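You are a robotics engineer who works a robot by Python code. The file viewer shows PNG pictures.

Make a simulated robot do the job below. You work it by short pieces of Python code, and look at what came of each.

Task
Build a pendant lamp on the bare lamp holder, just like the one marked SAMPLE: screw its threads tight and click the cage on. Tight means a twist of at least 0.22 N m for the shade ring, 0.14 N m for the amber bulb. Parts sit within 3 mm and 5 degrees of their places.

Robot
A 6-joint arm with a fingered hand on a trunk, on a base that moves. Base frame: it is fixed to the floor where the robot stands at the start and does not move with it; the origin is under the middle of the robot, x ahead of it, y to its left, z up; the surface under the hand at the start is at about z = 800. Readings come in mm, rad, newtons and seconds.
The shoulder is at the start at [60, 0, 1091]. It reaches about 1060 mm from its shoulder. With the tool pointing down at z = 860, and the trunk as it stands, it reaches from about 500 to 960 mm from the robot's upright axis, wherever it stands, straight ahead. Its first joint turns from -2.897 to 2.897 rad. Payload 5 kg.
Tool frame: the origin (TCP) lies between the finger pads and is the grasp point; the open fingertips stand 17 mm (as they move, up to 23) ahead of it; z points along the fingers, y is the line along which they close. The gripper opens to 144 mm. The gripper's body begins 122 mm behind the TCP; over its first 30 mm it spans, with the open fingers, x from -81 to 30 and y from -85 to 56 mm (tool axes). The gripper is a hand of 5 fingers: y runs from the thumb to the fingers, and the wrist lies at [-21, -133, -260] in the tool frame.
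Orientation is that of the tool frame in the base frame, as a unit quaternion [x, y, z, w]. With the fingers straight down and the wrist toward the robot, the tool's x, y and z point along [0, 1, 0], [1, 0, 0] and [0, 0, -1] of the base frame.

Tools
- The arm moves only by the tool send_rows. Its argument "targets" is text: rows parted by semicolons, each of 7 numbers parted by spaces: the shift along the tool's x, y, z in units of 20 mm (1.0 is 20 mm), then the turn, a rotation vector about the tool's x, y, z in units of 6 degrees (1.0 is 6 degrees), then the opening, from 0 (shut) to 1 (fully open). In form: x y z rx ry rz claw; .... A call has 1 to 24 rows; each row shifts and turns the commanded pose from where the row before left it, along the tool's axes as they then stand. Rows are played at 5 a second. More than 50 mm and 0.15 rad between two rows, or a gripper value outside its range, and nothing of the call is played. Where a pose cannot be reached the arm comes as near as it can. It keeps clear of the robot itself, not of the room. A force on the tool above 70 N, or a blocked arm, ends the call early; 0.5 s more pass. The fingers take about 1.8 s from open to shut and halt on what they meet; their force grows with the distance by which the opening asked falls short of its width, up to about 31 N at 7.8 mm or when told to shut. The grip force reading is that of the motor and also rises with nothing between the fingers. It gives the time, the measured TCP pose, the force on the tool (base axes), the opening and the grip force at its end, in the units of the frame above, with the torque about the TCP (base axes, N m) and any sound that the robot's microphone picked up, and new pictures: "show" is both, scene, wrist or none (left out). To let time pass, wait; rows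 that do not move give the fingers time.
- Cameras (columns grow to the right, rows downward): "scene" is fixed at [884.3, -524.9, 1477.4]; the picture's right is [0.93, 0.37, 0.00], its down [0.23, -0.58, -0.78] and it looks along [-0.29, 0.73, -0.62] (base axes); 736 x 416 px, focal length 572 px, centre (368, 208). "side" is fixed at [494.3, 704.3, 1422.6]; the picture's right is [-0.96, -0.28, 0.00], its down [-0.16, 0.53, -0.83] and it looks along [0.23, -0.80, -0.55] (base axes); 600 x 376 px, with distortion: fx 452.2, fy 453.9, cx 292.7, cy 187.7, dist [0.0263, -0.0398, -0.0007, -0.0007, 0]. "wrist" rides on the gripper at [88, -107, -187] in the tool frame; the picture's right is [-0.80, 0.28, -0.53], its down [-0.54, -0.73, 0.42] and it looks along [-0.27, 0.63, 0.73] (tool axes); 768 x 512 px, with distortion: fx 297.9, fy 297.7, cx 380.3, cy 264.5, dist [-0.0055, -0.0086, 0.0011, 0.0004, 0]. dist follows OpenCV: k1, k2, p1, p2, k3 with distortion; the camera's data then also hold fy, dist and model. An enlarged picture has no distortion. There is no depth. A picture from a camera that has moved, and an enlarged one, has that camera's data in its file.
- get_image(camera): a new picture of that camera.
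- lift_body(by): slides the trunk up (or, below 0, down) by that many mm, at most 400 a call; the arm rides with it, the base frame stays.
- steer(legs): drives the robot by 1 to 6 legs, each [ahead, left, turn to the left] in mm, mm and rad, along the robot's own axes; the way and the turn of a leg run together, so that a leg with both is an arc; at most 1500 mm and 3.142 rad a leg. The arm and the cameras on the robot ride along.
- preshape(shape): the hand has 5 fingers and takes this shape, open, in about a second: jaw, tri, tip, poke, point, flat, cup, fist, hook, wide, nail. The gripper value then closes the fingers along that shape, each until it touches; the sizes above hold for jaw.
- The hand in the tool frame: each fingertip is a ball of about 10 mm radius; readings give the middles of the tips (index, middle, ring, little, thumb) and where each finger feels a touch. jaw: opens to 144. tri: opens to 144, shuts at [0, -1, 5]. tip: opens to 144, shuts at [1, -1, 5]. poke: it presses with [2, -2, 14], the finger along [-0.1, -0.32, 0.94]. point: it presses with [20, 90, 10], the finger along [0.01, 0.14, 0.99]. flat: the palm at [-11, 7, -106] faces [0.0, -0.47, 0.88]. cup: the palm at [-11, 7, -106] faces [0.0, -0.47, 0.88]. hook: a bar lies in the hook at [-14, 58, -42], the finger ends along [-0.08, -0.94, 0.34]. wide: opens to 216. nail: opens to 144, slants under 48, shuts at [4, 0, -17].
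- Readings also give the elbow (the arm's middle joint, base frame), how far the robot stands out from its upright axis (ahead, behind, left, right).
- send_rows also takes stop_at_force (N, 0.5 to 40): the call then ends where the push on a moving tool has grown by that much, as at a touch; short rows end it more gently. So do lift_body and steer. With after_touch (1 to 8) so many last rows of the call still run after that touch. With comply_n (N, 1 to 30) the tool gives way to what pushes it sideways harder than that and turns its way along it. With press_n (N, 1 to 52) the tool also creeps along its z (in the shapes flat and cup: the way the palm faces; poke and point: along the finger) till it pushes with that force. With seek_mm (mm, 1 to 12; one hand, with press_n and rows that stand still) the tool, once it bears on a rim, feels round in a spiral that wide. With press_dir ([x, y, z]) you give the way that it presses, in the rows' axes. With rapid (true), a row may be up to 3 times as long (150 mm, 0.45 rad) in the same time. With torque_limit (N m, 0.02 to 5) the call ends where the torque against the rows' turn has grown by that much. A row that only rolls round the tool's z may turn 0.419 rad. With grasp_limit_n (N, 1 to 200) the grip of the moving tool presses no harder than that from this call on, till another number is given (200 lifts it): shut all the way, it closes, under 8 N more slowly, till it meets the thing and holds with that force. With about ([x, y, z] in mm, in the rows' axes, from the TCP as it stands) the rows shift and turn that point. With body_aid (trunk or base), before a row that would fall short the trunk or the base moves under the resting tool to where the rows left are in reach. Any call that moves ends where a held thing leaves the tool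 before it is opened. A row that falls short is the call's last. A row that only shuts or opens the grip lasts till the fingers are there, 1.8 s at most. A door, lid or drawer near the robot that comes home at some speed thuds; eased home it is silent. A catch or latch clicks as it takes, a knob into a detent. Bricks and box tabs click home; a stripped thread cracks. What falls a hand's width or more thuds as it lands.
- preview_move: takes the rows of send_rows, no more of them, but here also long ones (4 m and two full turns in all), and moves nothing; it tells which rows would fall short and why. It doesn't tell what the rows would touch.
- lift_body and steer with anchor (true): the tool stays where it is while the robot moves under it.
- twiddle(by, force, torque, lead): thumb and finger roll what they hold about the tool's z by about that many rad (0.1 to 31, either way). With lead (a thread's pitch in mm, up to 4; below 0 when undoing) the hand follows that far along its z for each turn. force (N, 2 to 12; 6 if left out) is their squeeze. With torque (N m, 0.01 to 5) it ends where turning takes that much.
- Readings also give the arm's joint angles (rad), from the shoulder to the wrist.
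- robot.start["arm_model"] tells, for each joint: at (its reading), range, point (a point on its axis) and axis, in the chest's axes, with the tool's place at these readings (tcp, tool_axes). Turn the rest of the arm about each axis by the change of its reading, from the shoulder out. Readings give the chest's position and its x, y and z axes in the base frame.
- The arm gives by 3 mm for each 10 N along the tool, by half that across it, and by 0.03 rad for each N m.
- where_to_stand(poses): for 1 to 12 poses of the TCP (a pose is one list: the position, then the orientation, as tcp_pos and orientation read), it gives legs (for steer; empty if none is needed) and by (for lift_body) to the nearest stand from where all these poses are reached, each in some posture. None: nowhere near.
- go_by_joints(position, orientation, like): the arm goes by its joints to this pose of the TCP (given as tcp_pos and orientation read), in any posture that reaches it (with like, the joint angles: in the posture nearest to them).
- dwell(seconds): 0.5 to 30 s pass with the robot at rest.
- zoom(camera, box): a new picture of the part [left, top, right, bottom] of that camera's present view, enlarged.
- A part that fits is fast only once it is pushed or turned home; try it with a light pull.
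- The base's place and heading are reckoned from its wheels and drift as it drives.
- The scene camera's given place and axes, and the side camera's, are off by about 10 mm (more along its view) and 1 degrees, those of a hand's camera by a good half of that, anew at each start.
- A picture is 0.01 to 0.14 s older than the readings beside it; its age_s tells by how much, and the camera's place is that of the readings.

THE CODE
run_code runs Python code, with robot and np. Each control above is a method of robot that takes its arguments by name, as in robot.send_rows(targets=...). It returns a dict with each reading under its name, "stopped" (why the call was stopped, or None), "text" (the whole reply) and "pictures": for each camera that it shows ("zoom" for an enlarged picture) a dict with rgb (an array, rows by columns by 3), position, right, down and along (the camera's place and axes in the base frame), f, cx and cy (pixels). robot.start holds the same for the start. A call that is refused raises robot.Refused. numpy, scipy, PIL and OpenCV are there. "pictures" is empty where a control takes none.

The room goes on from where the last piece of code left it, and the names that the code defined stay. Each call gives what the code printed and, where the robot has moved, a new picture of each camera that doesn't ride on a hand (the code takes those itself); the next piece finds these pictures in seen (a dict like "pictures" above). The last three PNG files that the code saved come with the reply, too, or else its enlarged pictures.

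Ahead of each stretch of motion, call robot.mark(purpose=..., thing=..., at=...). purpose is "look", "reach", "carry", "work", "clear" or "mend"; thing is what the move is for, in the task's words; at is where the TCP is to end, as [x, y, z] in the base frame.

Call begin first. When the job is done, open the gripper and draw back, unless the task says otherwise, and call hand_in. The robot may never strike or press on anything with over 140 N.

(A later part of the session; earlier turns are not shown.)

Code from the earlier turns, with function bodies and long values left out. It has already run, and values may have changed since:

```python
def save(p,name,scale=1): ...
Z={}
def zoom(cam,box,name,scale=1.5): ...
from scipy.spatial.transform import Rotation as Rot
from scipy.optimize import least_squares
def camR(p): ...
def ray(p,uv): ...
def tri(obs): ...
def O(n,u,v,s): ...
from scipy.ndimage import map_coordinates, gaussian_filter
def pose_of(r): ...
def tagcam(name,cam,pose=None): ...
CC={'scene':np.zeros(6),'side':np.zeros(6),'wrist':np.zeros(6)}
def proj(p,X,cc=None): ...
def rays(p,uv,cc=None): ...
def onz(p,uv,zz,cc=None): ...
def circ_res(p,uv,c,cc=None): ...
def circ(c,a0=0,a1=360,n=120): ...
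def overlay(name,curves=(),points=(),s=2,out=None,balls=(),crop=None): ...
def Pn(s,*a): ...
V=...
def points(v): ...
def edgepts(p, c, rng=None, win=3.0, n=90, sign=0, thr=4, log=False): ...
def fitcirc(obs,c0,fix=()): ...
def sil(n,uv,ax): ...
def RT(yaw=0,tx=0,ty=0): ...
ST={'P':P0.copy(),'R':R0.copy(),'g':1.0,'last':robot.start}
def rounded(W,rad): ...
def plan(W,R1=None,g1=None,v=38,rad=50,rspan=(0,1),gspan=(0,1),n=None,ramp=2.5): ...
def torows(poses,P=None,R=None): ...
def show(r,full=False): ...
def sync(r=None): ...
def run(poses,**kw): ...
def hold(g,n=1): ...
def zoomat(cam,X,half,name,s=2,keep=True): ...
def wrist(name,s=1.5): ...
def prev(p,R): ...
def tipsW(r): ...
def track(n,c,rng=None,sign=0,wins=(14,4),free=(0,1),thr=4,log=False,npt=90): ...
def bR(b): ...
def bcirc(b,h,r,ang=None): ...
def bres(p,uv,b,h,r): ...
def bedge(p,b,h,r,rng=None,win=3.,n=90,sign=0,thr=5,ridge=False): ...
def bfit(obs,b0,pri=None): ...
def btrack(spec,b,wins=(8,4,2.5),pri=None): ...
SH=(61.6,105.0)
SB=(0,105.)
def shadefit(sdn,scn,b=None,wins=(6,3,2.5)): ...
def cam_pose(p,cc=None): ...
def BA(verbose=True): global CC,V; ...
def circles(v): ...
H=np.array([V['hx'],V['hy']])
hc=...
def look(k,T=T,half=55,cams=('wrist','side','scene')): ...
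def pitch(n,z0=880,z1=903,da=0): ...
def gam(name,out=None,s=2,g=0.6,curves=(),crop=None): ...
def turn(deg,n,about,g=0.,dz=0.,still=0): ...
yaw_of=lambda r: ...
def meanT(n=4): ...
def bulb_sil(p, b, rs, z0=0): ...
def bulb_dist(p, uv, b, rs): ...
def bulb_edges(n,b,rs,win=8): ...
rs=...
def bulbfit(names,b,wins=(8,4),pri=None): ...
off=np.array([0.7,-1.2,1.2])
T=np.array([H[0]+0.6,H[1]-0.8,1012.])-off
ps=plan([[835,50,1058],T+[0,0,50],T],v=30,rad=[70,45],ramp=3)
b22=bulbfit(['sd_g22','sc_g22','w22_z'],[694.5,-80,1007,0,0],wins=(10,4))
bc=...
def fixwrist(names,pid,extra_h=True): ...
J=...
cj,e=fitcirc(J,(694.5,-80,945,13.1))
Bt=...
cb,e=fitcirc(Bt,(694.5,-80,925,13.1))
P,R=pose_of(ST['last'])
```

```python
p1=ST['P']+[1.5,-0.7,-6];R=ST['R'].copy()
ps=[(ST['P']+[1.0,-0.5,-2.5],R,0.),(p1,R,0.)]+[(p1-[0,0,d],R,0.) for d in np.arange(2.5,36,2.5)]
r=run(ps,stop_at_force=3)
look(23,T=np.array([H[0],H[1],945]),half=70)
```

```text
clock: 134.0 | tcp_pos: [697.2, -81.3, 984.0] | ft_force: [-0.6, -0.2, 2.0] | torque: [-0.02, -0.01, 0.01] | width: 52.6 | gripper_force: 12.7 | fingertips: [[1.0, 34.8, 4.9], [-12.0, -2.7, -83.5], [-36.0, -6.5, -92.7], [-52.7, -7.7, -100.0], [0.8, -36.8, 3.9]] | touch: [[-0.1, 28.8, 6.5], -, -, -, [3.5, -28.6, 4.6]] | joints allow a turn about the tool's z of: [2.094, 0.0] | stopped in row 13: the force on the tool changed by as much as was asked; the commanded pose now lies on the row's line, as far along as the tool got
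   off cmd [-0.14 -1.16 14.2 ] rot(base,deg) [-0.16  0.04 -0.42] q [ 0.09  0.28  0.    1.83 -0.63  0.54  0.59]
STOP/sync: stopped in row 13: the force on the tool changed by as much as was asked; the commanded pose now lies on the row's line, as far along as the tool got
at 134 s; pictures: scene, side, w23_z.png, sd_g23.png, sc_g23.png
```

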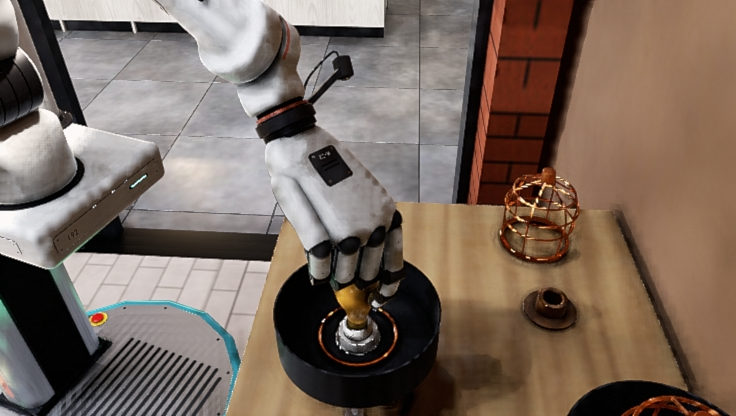

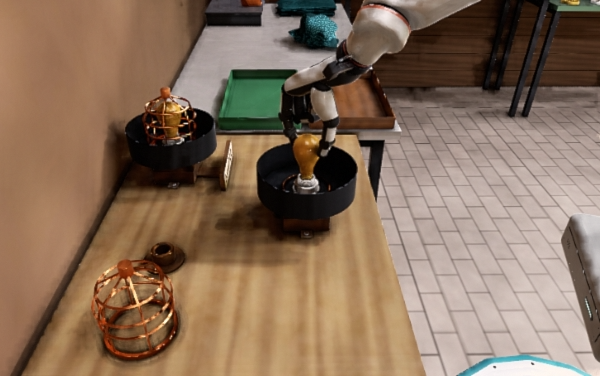

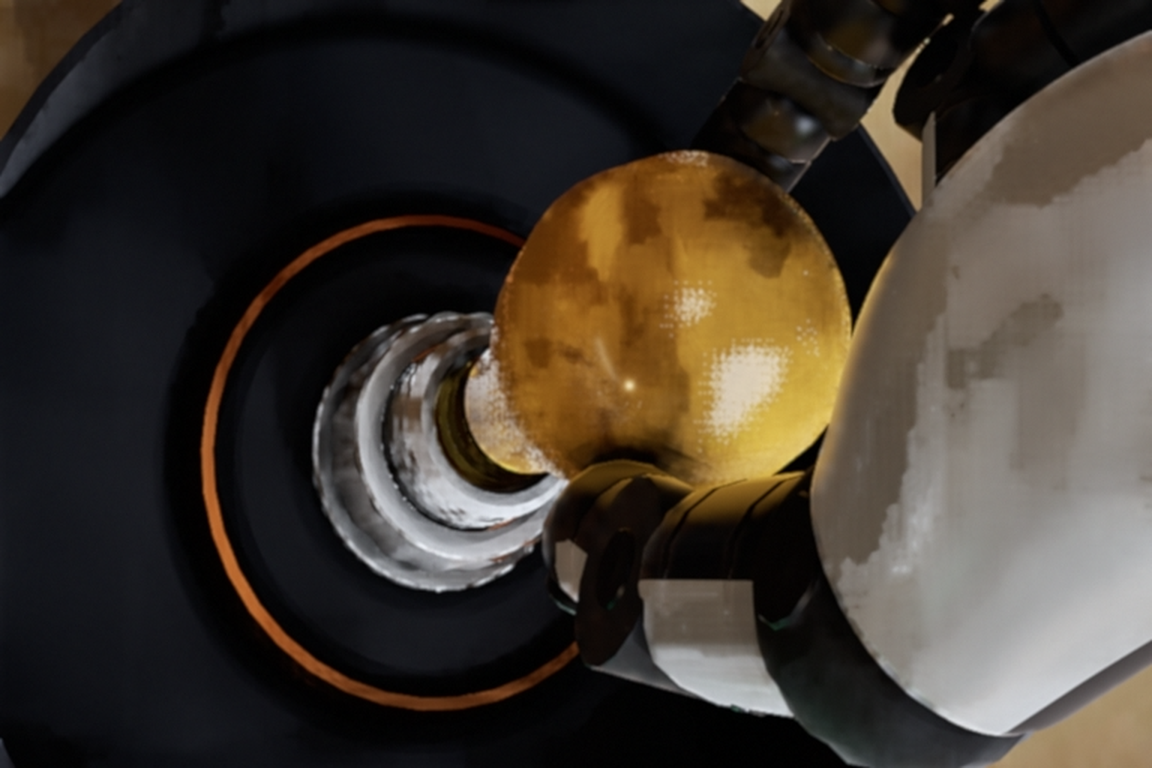

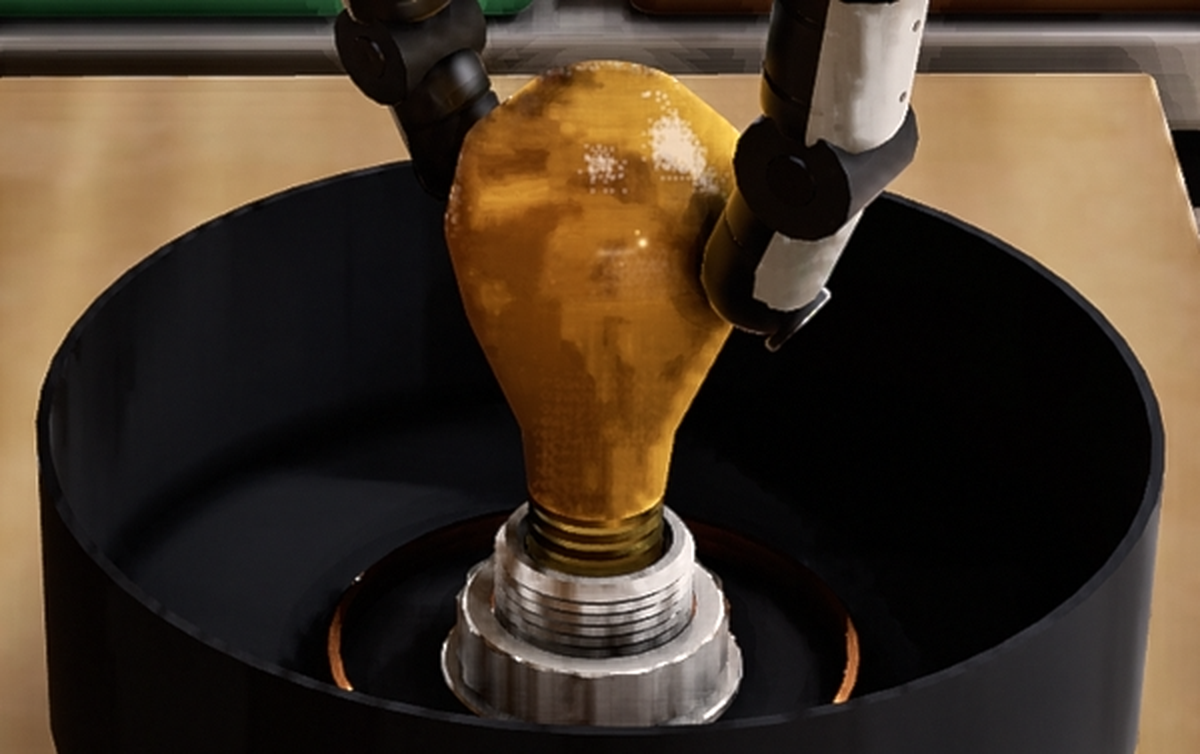

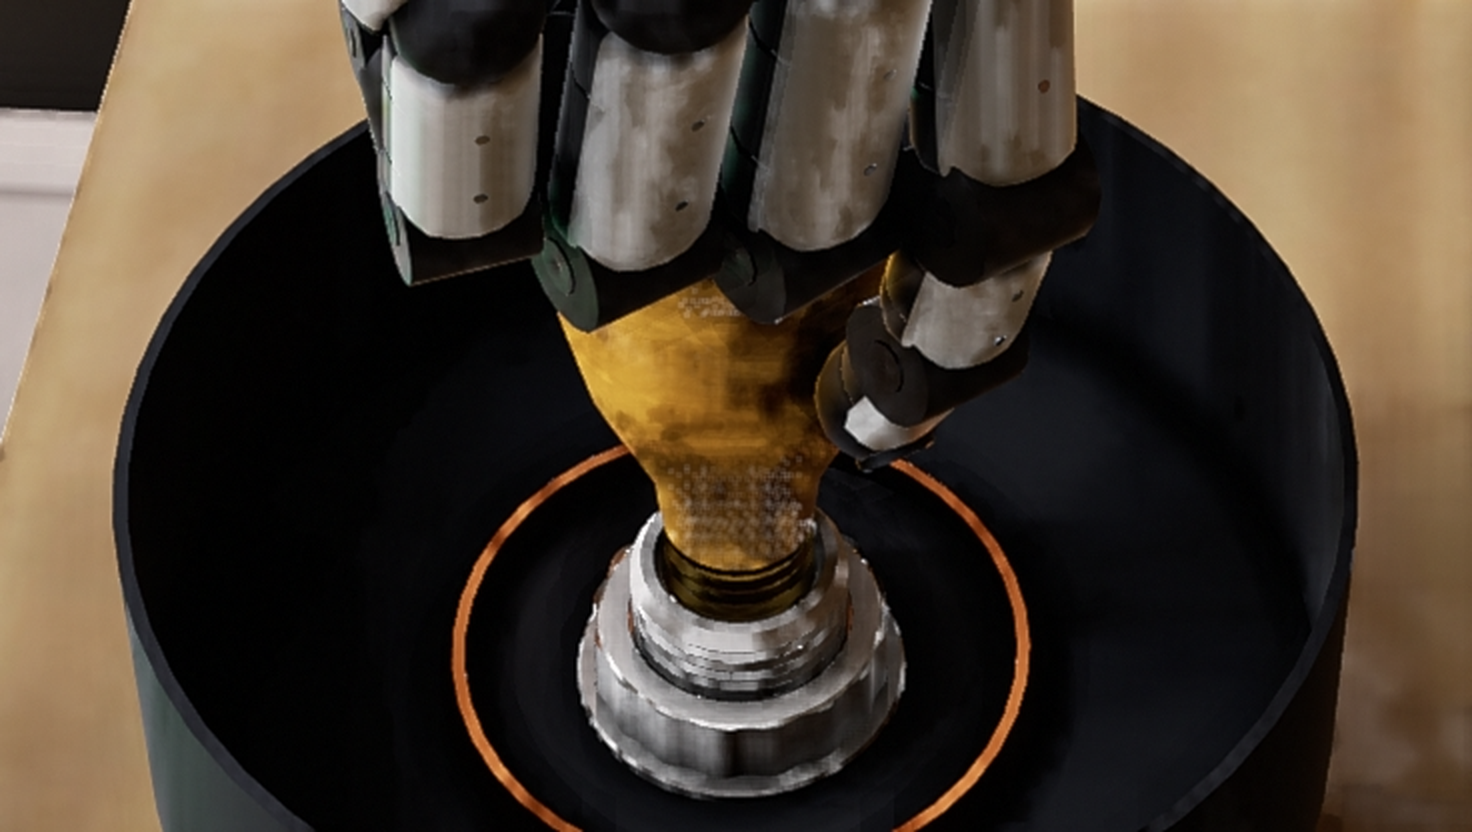

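```python
def bulb_edges(n,b,rs,win=8):
    p=Z[n];S=bulb_sil(p,b,rs);uv=proj(p,S);im=gaussian_filter(np.asarray(p['rgb'],float),(.7,.7,0));out=[];ds=np.arange(-win,win+.01,.25)
    g0=bulb_dist(p,uv,b,rs);nn=np.c_[bulb_dist(p,uv+[1,0],b,rs)-g0,bulb_dist(p,uv+[0,1],b,rs)-g0];nn/=np.linalg.norm(nn,axis=1)[:,None]+1e-9
    sat=im[...,0]-im[...,2]
    for q,m,gg in zip(uv,nn,g0):
        if gg<-0.3: continue
        f=lambda d:map_coordinates(sat,[q[1]+d*m[1]-.5,q[0]+d*m[0]-.5],order=1,mode='nearest')
        g=f(ds-.7)-f(ds+.7);i=np.argmax(g)
        if g[i]>12 and 0<i<len(ds)-1 and f(ds[i:i+1]+3)[0]<25: out.append(q+m*ds[i])
    return np.array(out).reshape(-1,2)
fixwrist(['w23_z'],'p23')
J=[('sd_g23',Pn(2,528,492,664,495,597,519)),('sc_g23',Pn(2,738,571,690,558,790,555)),('w23_z',Pn(1.5,465,400,478,445,520,472))]
cj,e=fitcirc(J,(696,-80,921,13.25),fix=(3,));print('junction',cj,e)
b23=bulbfit(['sd_g23','sc_g23','w23_z'],[696,-80,cj[2]+57,0,0],wins=(8,4),pri=np.array([10,10,.5,.01,.01]))
overlay('w23_z',[bulb_sil(Z['w23_z'],b23,rs)],s=1.5);overlay('sd_g23',[bulb_sil(Z['sd_g23'],b23,rs)])
# sample
for n in['sd_sample','sc_sample']: pass
sm,_=fitcirc([('sc_sample',Pn(2,570,514,200,598,900,560,1300,752,30,745)),('sd_sample',Pn(2,200,440,998,370,500,593,800,243,350,297,250,533,830,527))],(1061,-165,937.4,104.9),fix=(3,));print('sample rim',sm)
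bs=np.array([sm[0],sm[1],sm[2]-61.9,0,0]);bs,_=btrack([('sd_sample',*SH,[(180,40),(110,10),(-110,10)],1),('sc_sample',*SH,[(180,80)],1),('sd_sample',*SB,[(0,70)],1)],bs,wins=(4,2.5),pri=np.array([10,10,10,.0005,.0005]))
overlay('sd_sample2',[bcirc(bs,34.5,14.8),bcirc(bs,34.5,17),bcirc(bs,19.2,25.3),bcirc(bs,37.5,13.25)])
```

```text
p23 [-1.26  0.68 -0.44] [0.02 0.03 0.  ] 59 0.2463067368806407
junction [696.1  -80.12 921.56  13.25] 0.3352407526572322
bulb [696.76 -80.47 977.02] [0.61 1.55] [('sd_g23', 82, 0.21), ('sc_g23', 36, 0.18), ('w23_z', 32, 0.16)]
sample rim [1058.78 -165.15  936.58  104.9 ]
body [1058.58 -165.78  875.65] tilt deg [0.01 0.02] med res 0.32 [('sd_sample', 22, -0.36), ('sc_sample', 21, -0.0), ('sd_sample', 14, -0.5)]
at 134 s; pictures: ov_w23_z.png, ov_sd_g23.png, ov_sd_sample2.png
```

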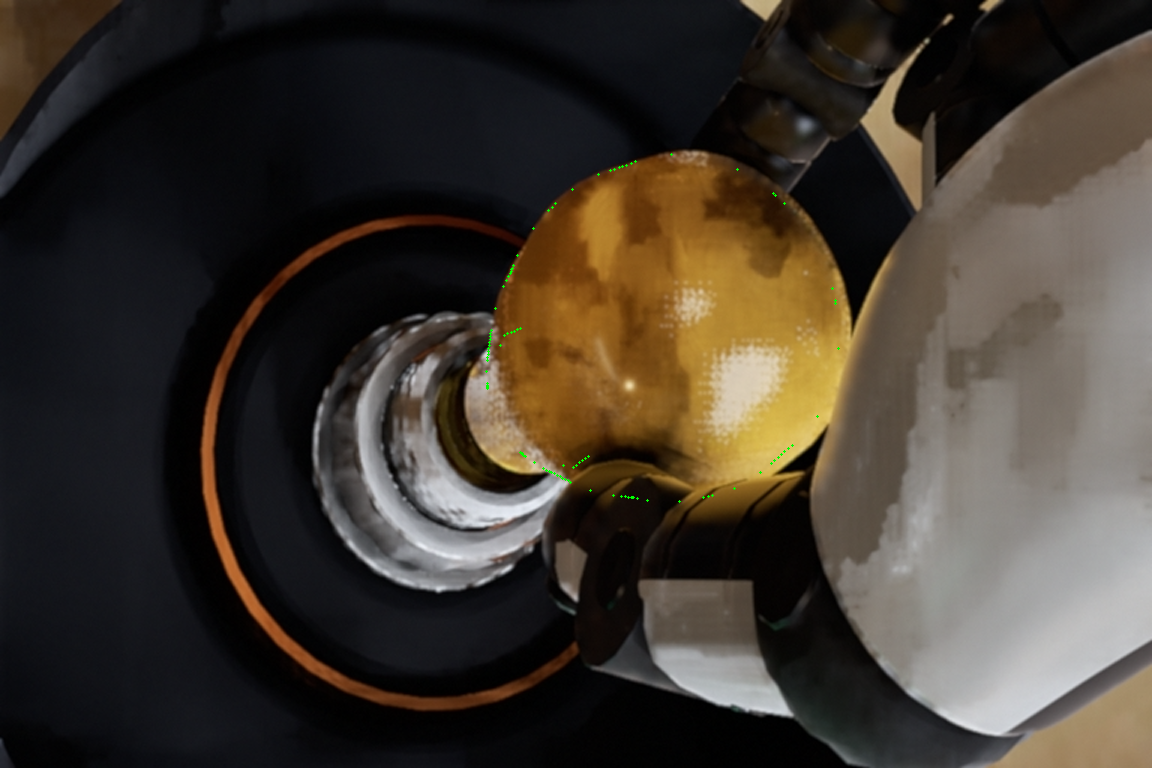

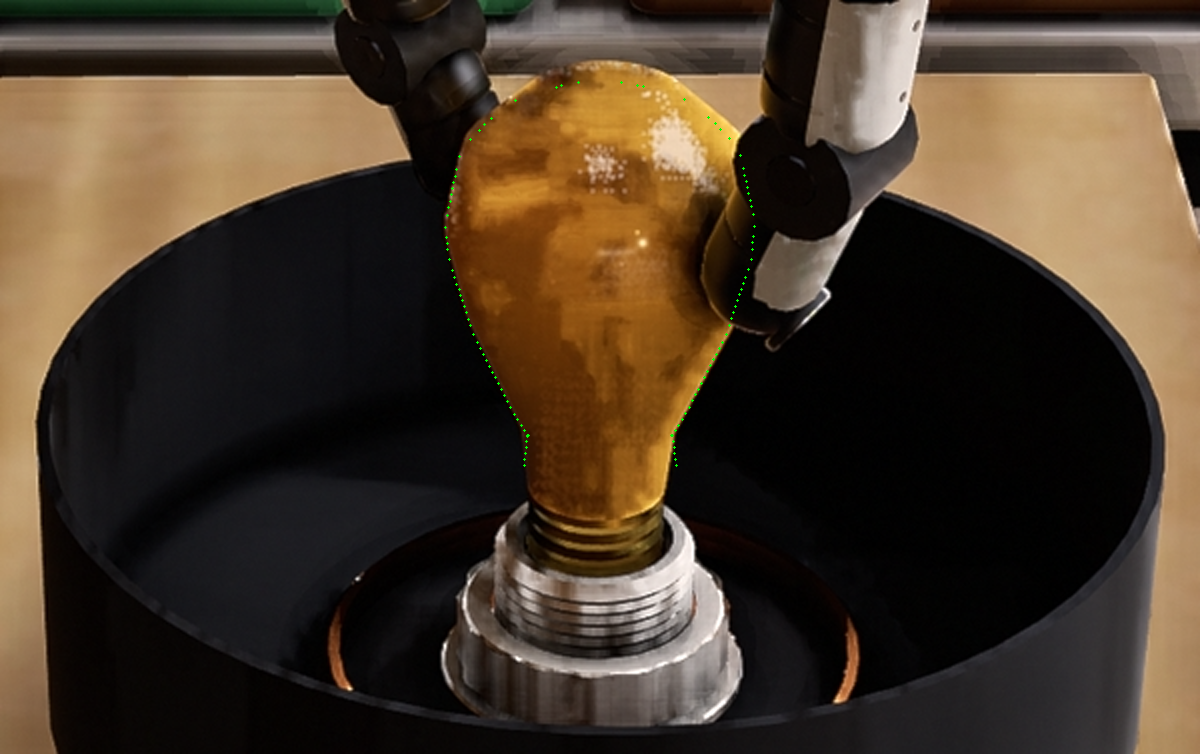

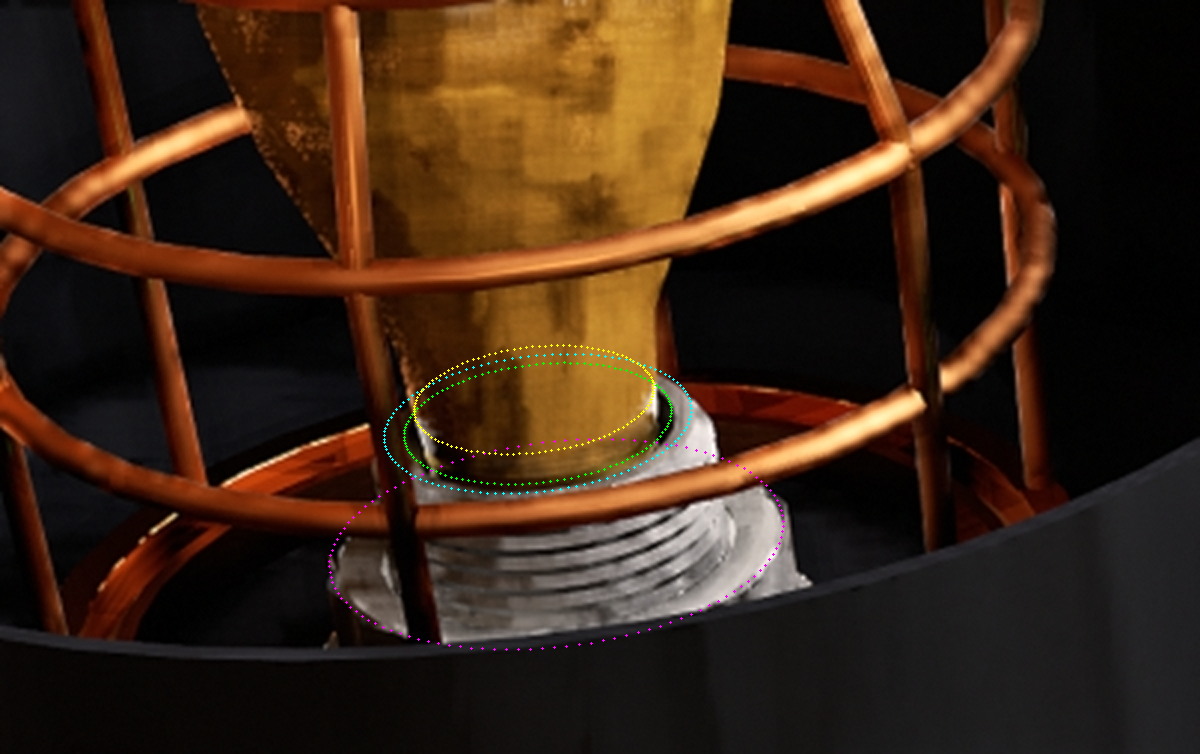

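```python
robot.mark(purpose='work',thing='amber bulb',at=[696,-80,972])
p=ST['P'].copy();R=ST['R'].copy();c=p+R@np.array([.7,-1.,0])
ps=[]
for u in [.08,.24,.42,.6,.78,.93,1]:
    D=Rot.from_euler('z',-24*u,degrees=True).as_matrix();ps.append((c+D@(p-c)+np.array([-0.4,0.0,-0.5])*u,D@R,0.))
r=run(ps,torque_limit=0.14)
if not r['stopped']:
    r=robot.twiddle(by=6.28,force=6,lead=3.7);show(r,True);sync(r)
look(24,T=np.array([H[0],H[1],945]),half=70)
```

```text
clock: 135.8 | tcp_pos: [695.8, -81.4, 984.2] | ft_force: [0.2, -0.1, -0.9] | torque: [-0.04, -0.04, 0.04] | width: 52.6 | gripper_force: 12.0 | fingertips: [[1.0, 34.8, 4.9], [-12.0, -2.7, -83.5], [-36.0, -6.5, -92.7], [-52.7, -7.7, -100.0], [-0.4, -37.6, 4.1]] | touch: [[1.0, 28.3, 6.6], -, -, -, [2.1, -29.0, 5.2]] | joints allow a turn about the tool's z of: [1.745, -0.524]
   off cmd [-0.52  0.05  0.7 ] rot(base,deg) [-0.02 -0.03 -0.09] q [-0.01  0.34  0.    1.74 -0.97  0.88  1.12]
clock: 156.3
tcp_pos: [694.5, -82.8, 979.8]
orientation: [0.938, 0.346, -0.002, 0.0]
ft_force: [0.5, 0.0, 0.7]
torque: [-0.02, -0.03, -0.01]
width: 57.7
gripper_force: 0.1
shape: tip
fingertips: [[8.3, 39.2, 5.5], [-12.6, -3.8, -72.6], [-35.1, -8.3, -84.0], [-52.7, -9.7, -93.5], [-7.2, -40.8, 3.6]]
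joint angles: [-0.01, 0.344, 0.0, 1.747, -0.972, 0.878, 1.126]
elbow: [216.2, 1.2, 1410.1]
trunk travel left (down, up): [-500.0, 90.0]
robot x, y, heading: [1.9, 0.8, -0.001]
stands out: [760.0, 319.0, 319.0, 319.0]
chest position: [0.9, 0.2, 1091.1]
chest axes: [[1.0, 0.0001, -0.0012], [-0.0001, 1.0, -0.0003], [0.0012, 0.0003, 1.0]]
fingers rolled: 6.283
strokes: 10
at 156 s; pictures: scene, side, w24_z.png, sd_g24.png, sc_g24.png
```

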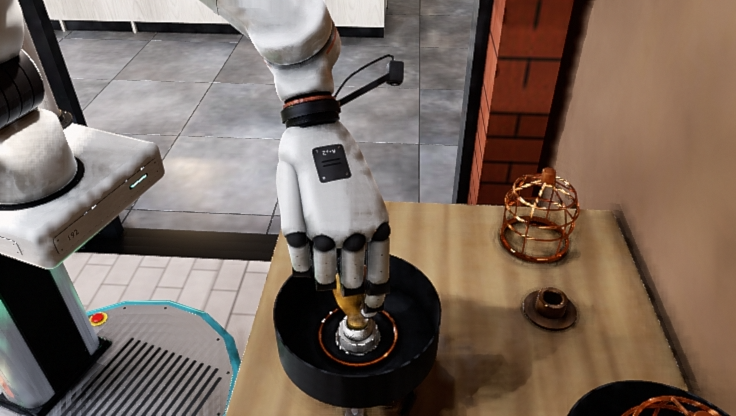

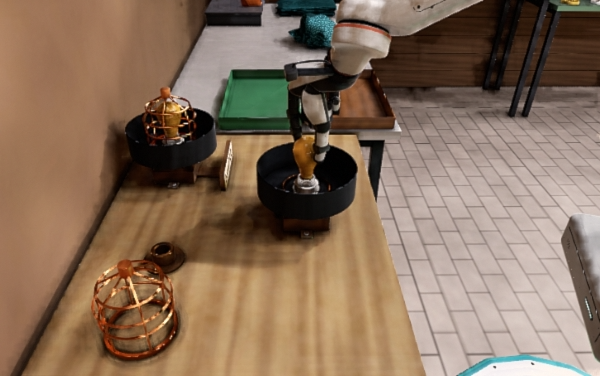

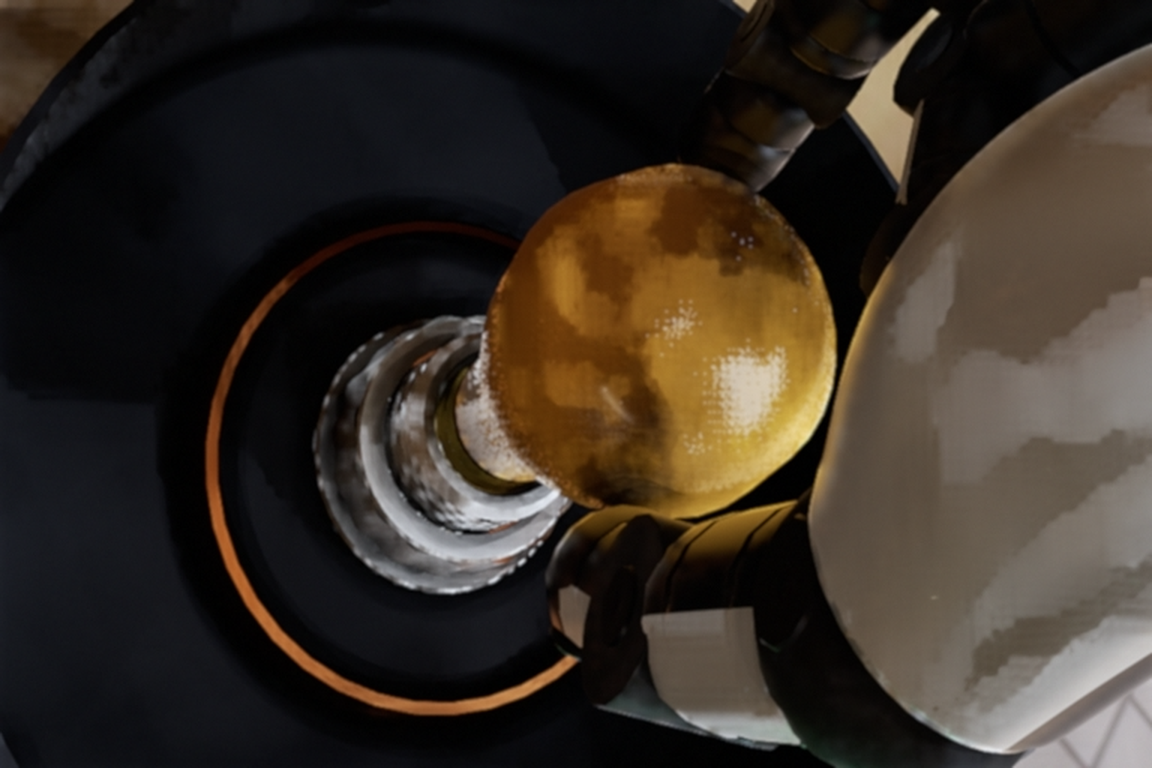

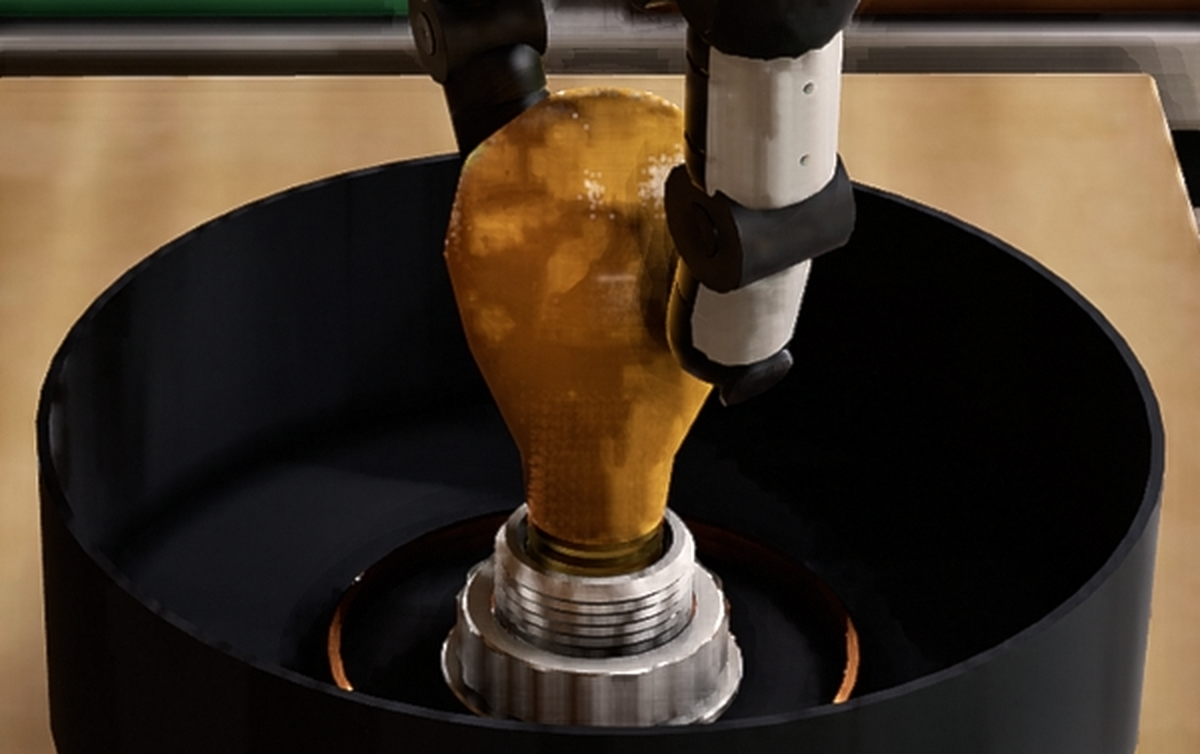

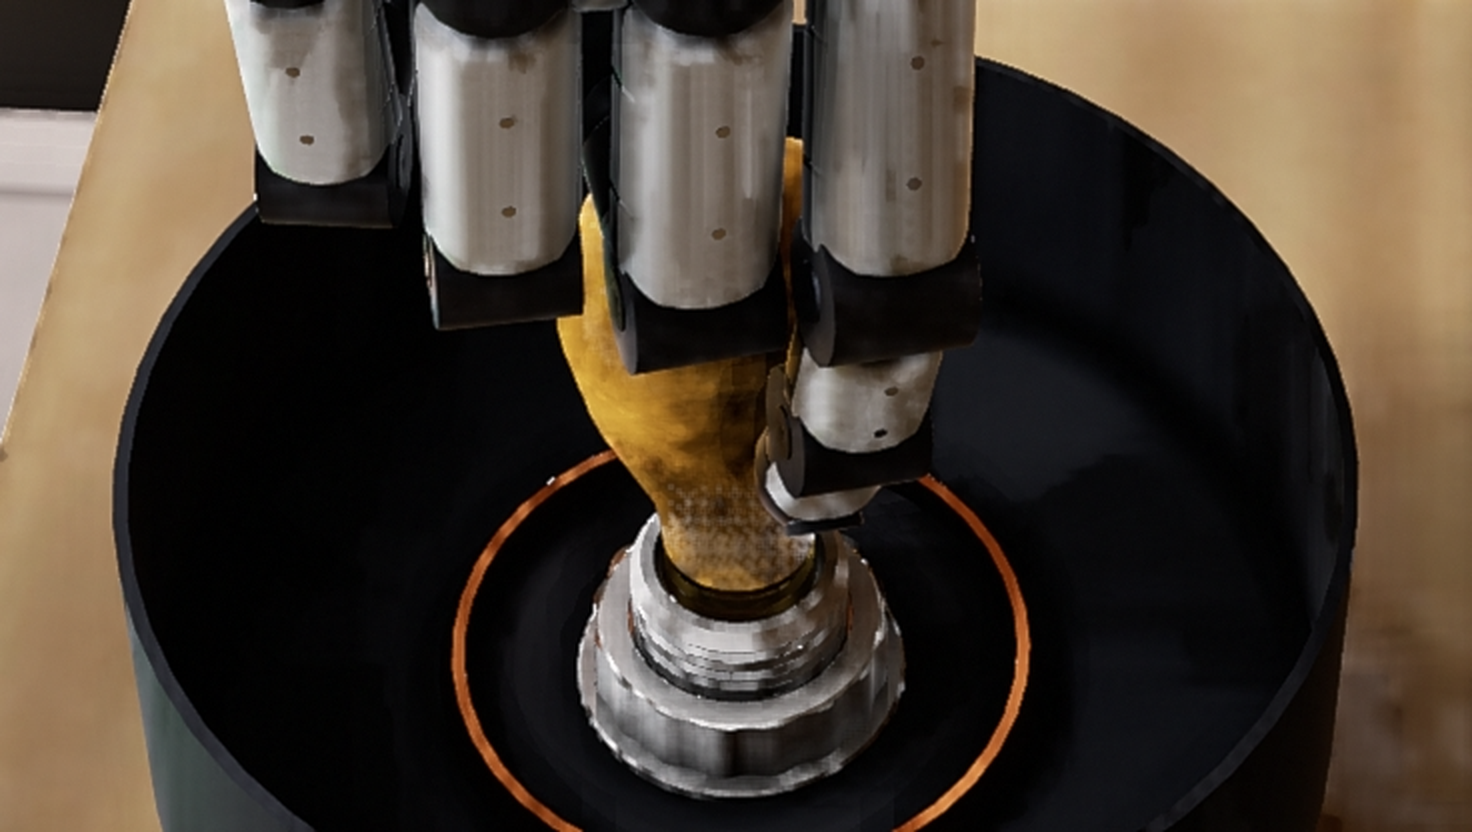

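```python
r=robot.twiddle(by=10,force=6,torque=0.1,lead=4);show(r,True);sync(r)
look(25,T=np.array([H[0],H[1],945]),half=70)
```

```text
clock: 179.0
tcp_pos: [695.4, -80.9, 976.4]
orientation: [0.938, 0.346, -0.002, 0.0]
ft_force: [-0.3, -0.8, -0.1]
mean force: [-1.54, 0.67, 0.06]
torque: [-0.02, 0.0, -0.01]
width: 58.7
gripper_force: 0.0
shape: tip
fingertips: [[-1.2, 39.9, 6.1], [-12.6, -3.8, -72.6], [-35.1, -8.3, -84.0], [-52.7, -9.7, -93.5], [1.7, -42.3, 4.0]]
joint angles: [-0.01, 0.349, 0.0, 1.749, -0.976, 0.869, 1.136]
elbow: [216.7, 2.3, 1409.1]
trunk travel left (down, up): [-500.0, 90.0]
robot x, y, heading: [1.9, 0.8, -0.001]
stands out: [755.0, 319.0, 319.0, 319.0]
chest position: [0.9, 0.2, 1091.1]
chest axes: [[1.0, 0.0, -0.0012], [0.0, 1.0, -0.0003], [0.0012, 0.0003, 1.0]]
fingers rolled: 7.086
strokes: 10
stopped: the twist at the wrist rose to the torque asked for
at 179 s; pictures: scene, side, w25_z.png, sd_g25.png, sc_g25.png
```

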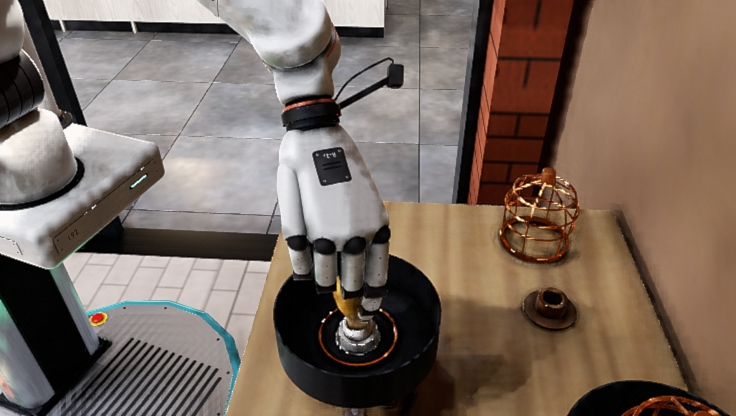

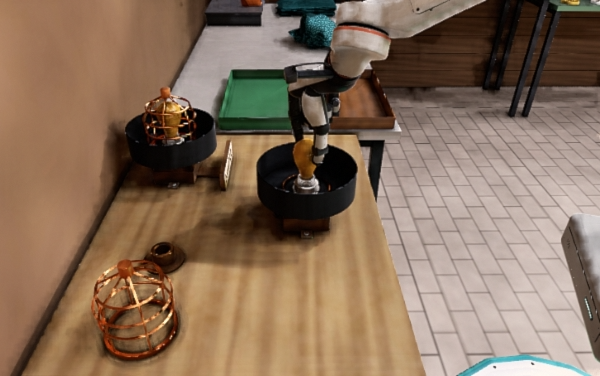

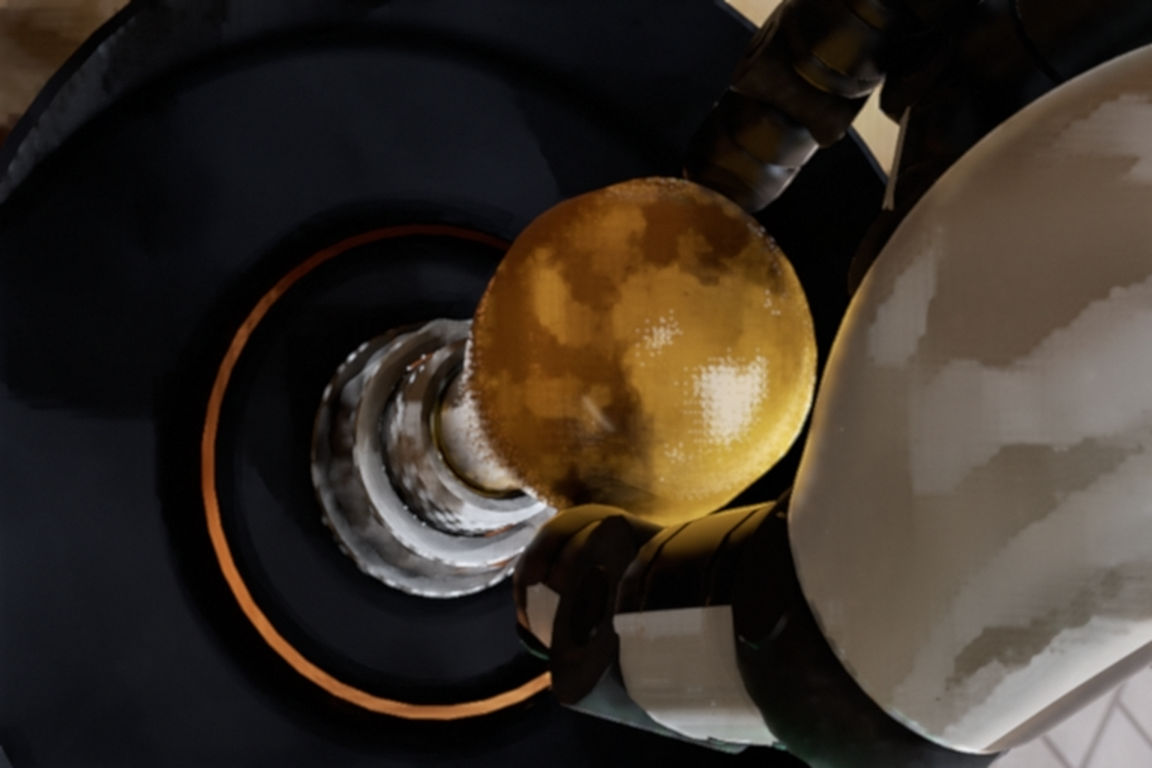

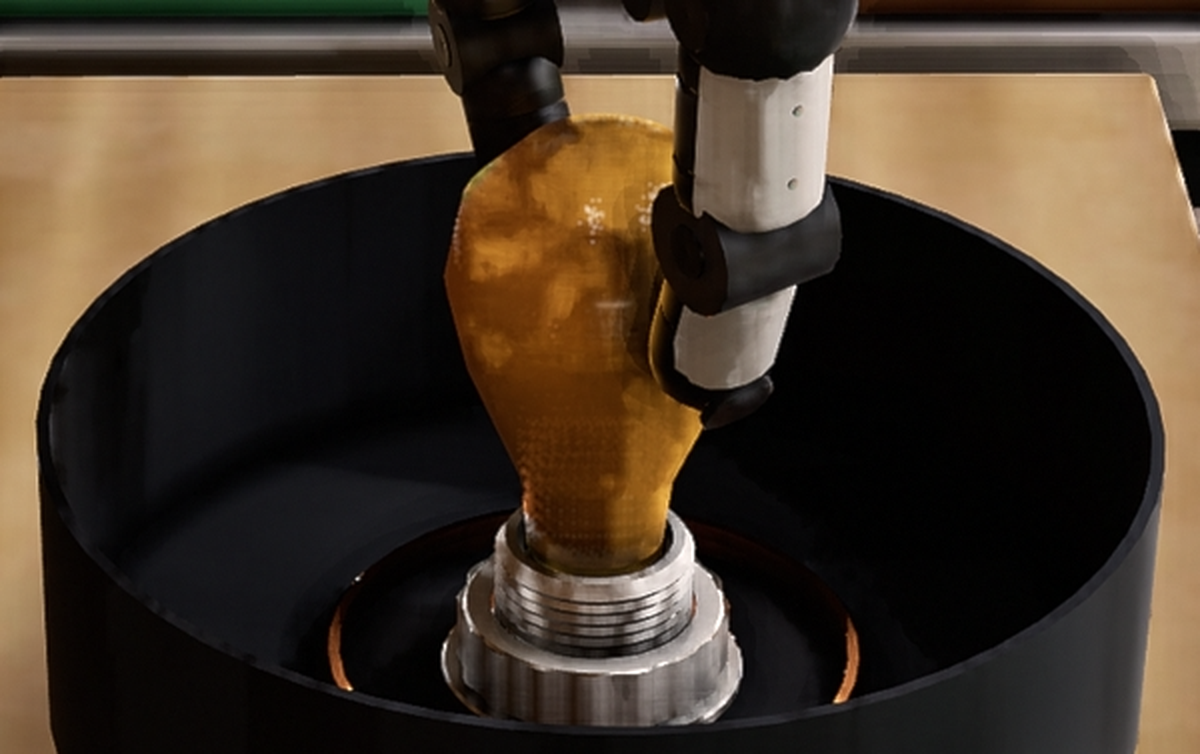

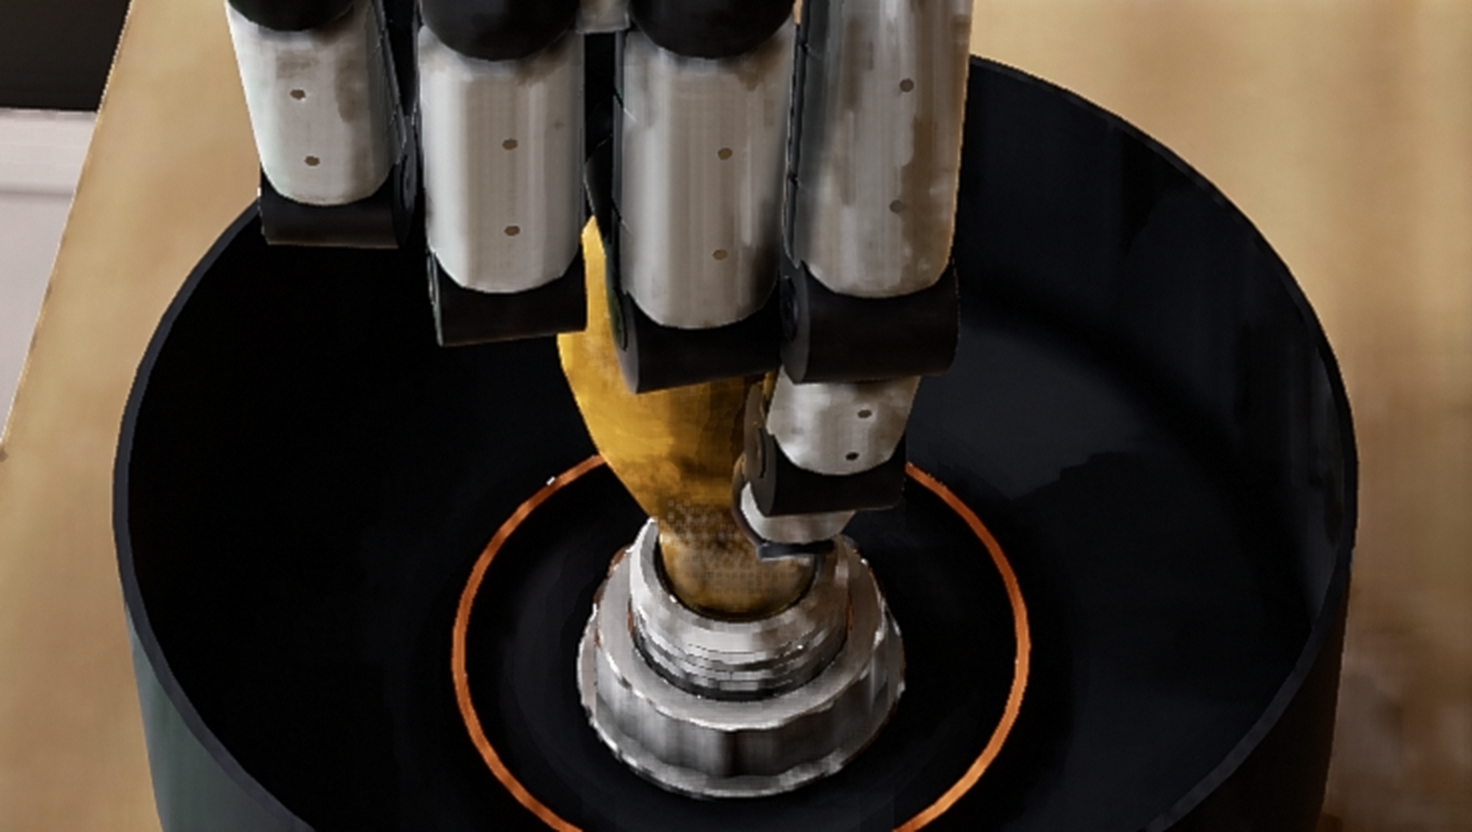

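```python
fixwrist(['w25_z'],'p25')
P,R=pose_of(ST['last']);Pt=P+CC['p25'][:3];a1=R.T@(np.r_[H,P[2]]-P);a2=R.T@(np.r_[H,Pt[2]]-Pt);print(a1,a2)
ax=(a1+a2)/2
sync();ST['g']=58.7/144
d=R@np.array([ax[0]-0.3,ax[1]+1.0,0]);d[2]=-4.5
ps=[(P+d*.4,R,0.41),(P+d*.85,R,0.41),(P+d,R,0.40)]+[(P+d,R,0.0)]*4
r=run(ps,grasp_limit_n=14)
```

```text
p25 [-0.02  0.46 -1.  ] [0.03 0.   0.  ] 57 0.17008389168083196
[ 1.1  -0.46 -0.  ] [ 0.82 -0.09 -0.  ]
clock: 181.5 | tcp_pos: [696.4, -80.8, 970.4] | ft_force: [-2.2, 1.5, 0.4] | mean force: [-1.85, 1.27, 0.05] | torque: [-0.03, -0.01, -0.03] | width: 51.1 | gripper_force: 14.5 | fingertips: [[0.8, 34.1, 5.2], [-11.6, -4.8, -81.2], [-36.2, -7.8, -90.9], [-52.8, -8.0, -98.9], [-0.2, -36.3, 4.9]] | touch: [[0.4, 26.5, 5.8], -, -, -, [0.8, -28.4, 6.3]] | joints allow a turn about the tool's z of: [1.745, -0.524]
   off cmd [ 0.02  0.22 -1.5 ] rot(base,deg) [ 0.11  0.04 -0.15] q [-0.01  0.36  0.    1.75 -0.98  0.86  1.15]
at 182 s; pictures: scene, side
```

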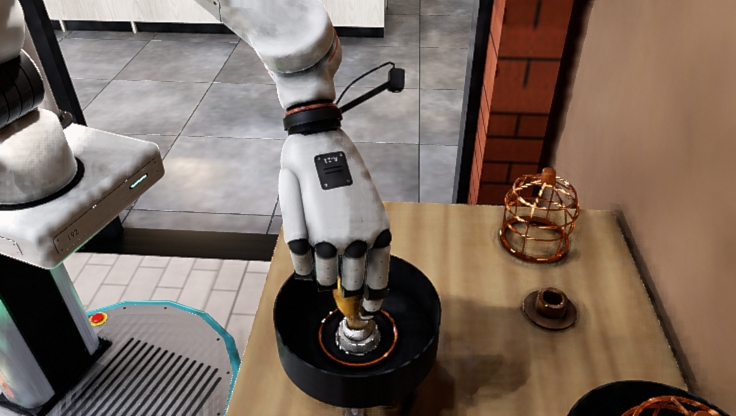

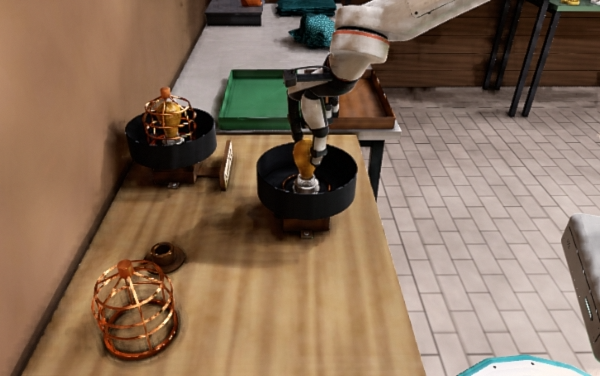

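```python
y0=yaw_of(ST['last'])
r=run(turn(22,22,[0.3,-1.2,0],dz=0.2),torque_limit=0.22);print(y0,yaw_of(r))
meanT(3)
```

```text
clock: 183.2 | tcp_pos: [695.8, -79.6, 971.1] | ft_force: [-0.8, 2.3, 0.0] | torque: [0.01, 0.0, 0.21] | width: 49.5 | gripper_force: 14.5 | fingertips: [[0.8, 34.1, 5.2], [-12.6, -2.9, -84.0], [-36.1, -5.8, -93.5], [-53.1, -9.3, -100.5], [-1.9, -37.1, 4.0]] | touch: [[-1.0, 26.5, 6.5], -, -, -, [0.1, -29.2, 6.3]] | joints allow a turn about the tool's z of: [1.745, -0.524] | stopped in row 5: the torque grew by the amount asked; the commanded pose is now the measured one
   off cmd [-0.12  1.55 -0.6 ] rot(base,deg) [ 0.11  0.02 19.21] q [-0.02  0.37  0.    1.73 -1.    0.91  1.18]
STOP/sync: stopped in row 5: the torque grew by the amount asked; the commanded pose is now the measured one
-49.65239584106548 -52.29661510364565
[[0.04 0.04 0.27]
 [0.04 0.04 0.25]
 [0.05 0.08 0.23]]
mean torque [0.04 0.05 0.25] F [-1.57  0.57  1.03] [-1.12, 0.86, 0.86] [695.7, -79.7, 971.1] [0.0, 33.8, 4.2] [-1.4, -37.0, 4.2]
at 185 s; pictures: scene, side
```

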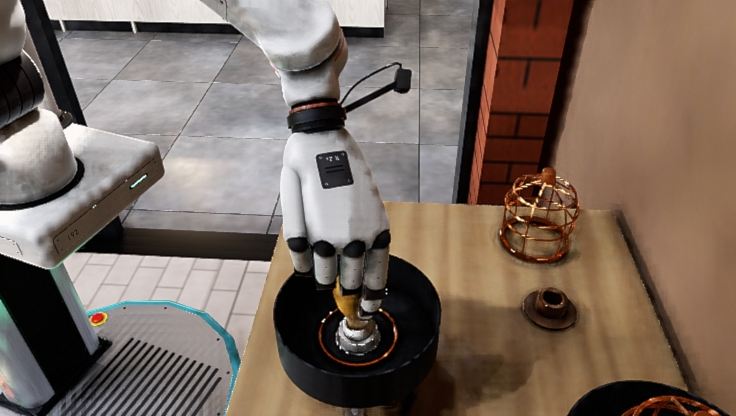

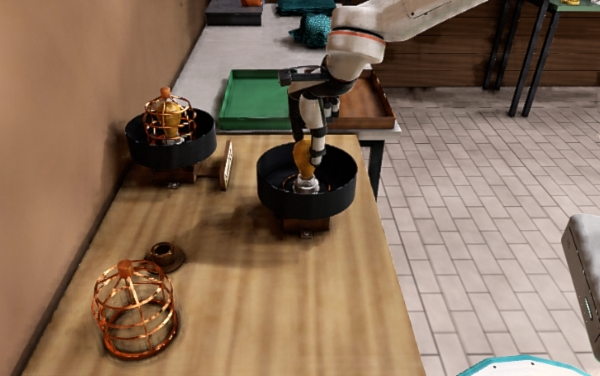

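```python
def azs(n,uv,zz,c):
    X=onz(Z[n],uv,zz);a=np.degrees(np.arctan2(X[:,1]-c[1],X[:,0]-c[0]));print(n,a.round(1),np.hypot(X[:,0]-c[0],X[:,1]-c[1]).round(1),'mod60',(np.degrees(np.angle(np.mean(np.exp(1j*np.radians(6*a)))))/6).round(1))
cc_=(V['cx'],V['cy'])
azs('w7_cage',Pn(1.5,465,463,700,512,800,378,718,222,528,167,380,272),V['zt']+108.1,cc_)
azs('sd_cage',Pn(2,430,343,578,207,520,88,175,208,215,343),V['zt']+108.1,cc_)
HT=(108.1,50.);HM=(80.0,60.1)
bcs,_=btrack([('sd_sample',*HT,None,'r'),('sd_sample',*HM,[(0,100)],'r')],np.array([bs[0],bs[1],879,0,0]),wins=(7,3),pri=np.array([1,.3,10,.0005,.0005]))
print('cage base above shade bottom',bcs[2]-bs[2])
azs('sd_sample',Pn(2,540,303,730,263,757,185,385,265),bcs[2]+108.1,bcs[:2])
azs('sd_sample',Pn(2,545,423,772,370,370,372),bcs[2]+80,bcs[:2])
azs('sc_sample',Pn(2,905,672),bcs[2]+108.1,bcs[:2])
# block edges
for n,uv,zz in[('sc_holder',Pn(2,445,730,975,760),801.4),('sd_holder',Pn(2,395,620,828,620),801.4)]:
    X=onz(Z[n],uv,zz);print(n,np.degrees(np.arctan2(*(X[1]-X[0])[[1,0]])))
zoomat('side',[1058,-165,830],70,'sd_sblock')
overlay('sd_sample',[bcirc(bcs,*HT),bcirc(bcs,*HM),bcirc(bcs,147.9,11)])
```

```text
w7_cage [ 135.8 -162.  -101.3  -40.6   18.5   77.2] [50.1 50.5 48.9 49.6 49.3 51. ] mod60 17.9
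sd_cage [ 136.5 -162.5 -103.    16.2   75.5] [49.1 48.9 49.  50.  49.7] mod60 16.6
body [1058.95 -165.97  878.3 ] tilt deg [0.02 0.  ] med res 0.78 [('sd_sample', 71, -0.4), ('sd_sample', 50, -0.09)]
cage base above shade bottom 2.6435325673579655
sd_sample [ 108.3  169.4 -131.2   46.4] [47.8 50.7 50.5 50.6] mod60 -11.8
sd_sample [107.6 168.7  47. ] [59.4 60.5 59.6] mod60 -12.2
sc_sample [107.4] [50.5] mod60 -12.6
sc_holder 17.73692969203037
sd_holder -163.26433190475507
at 185 s; pictures: sd_sblock.png, ov_sd_sample.png
```

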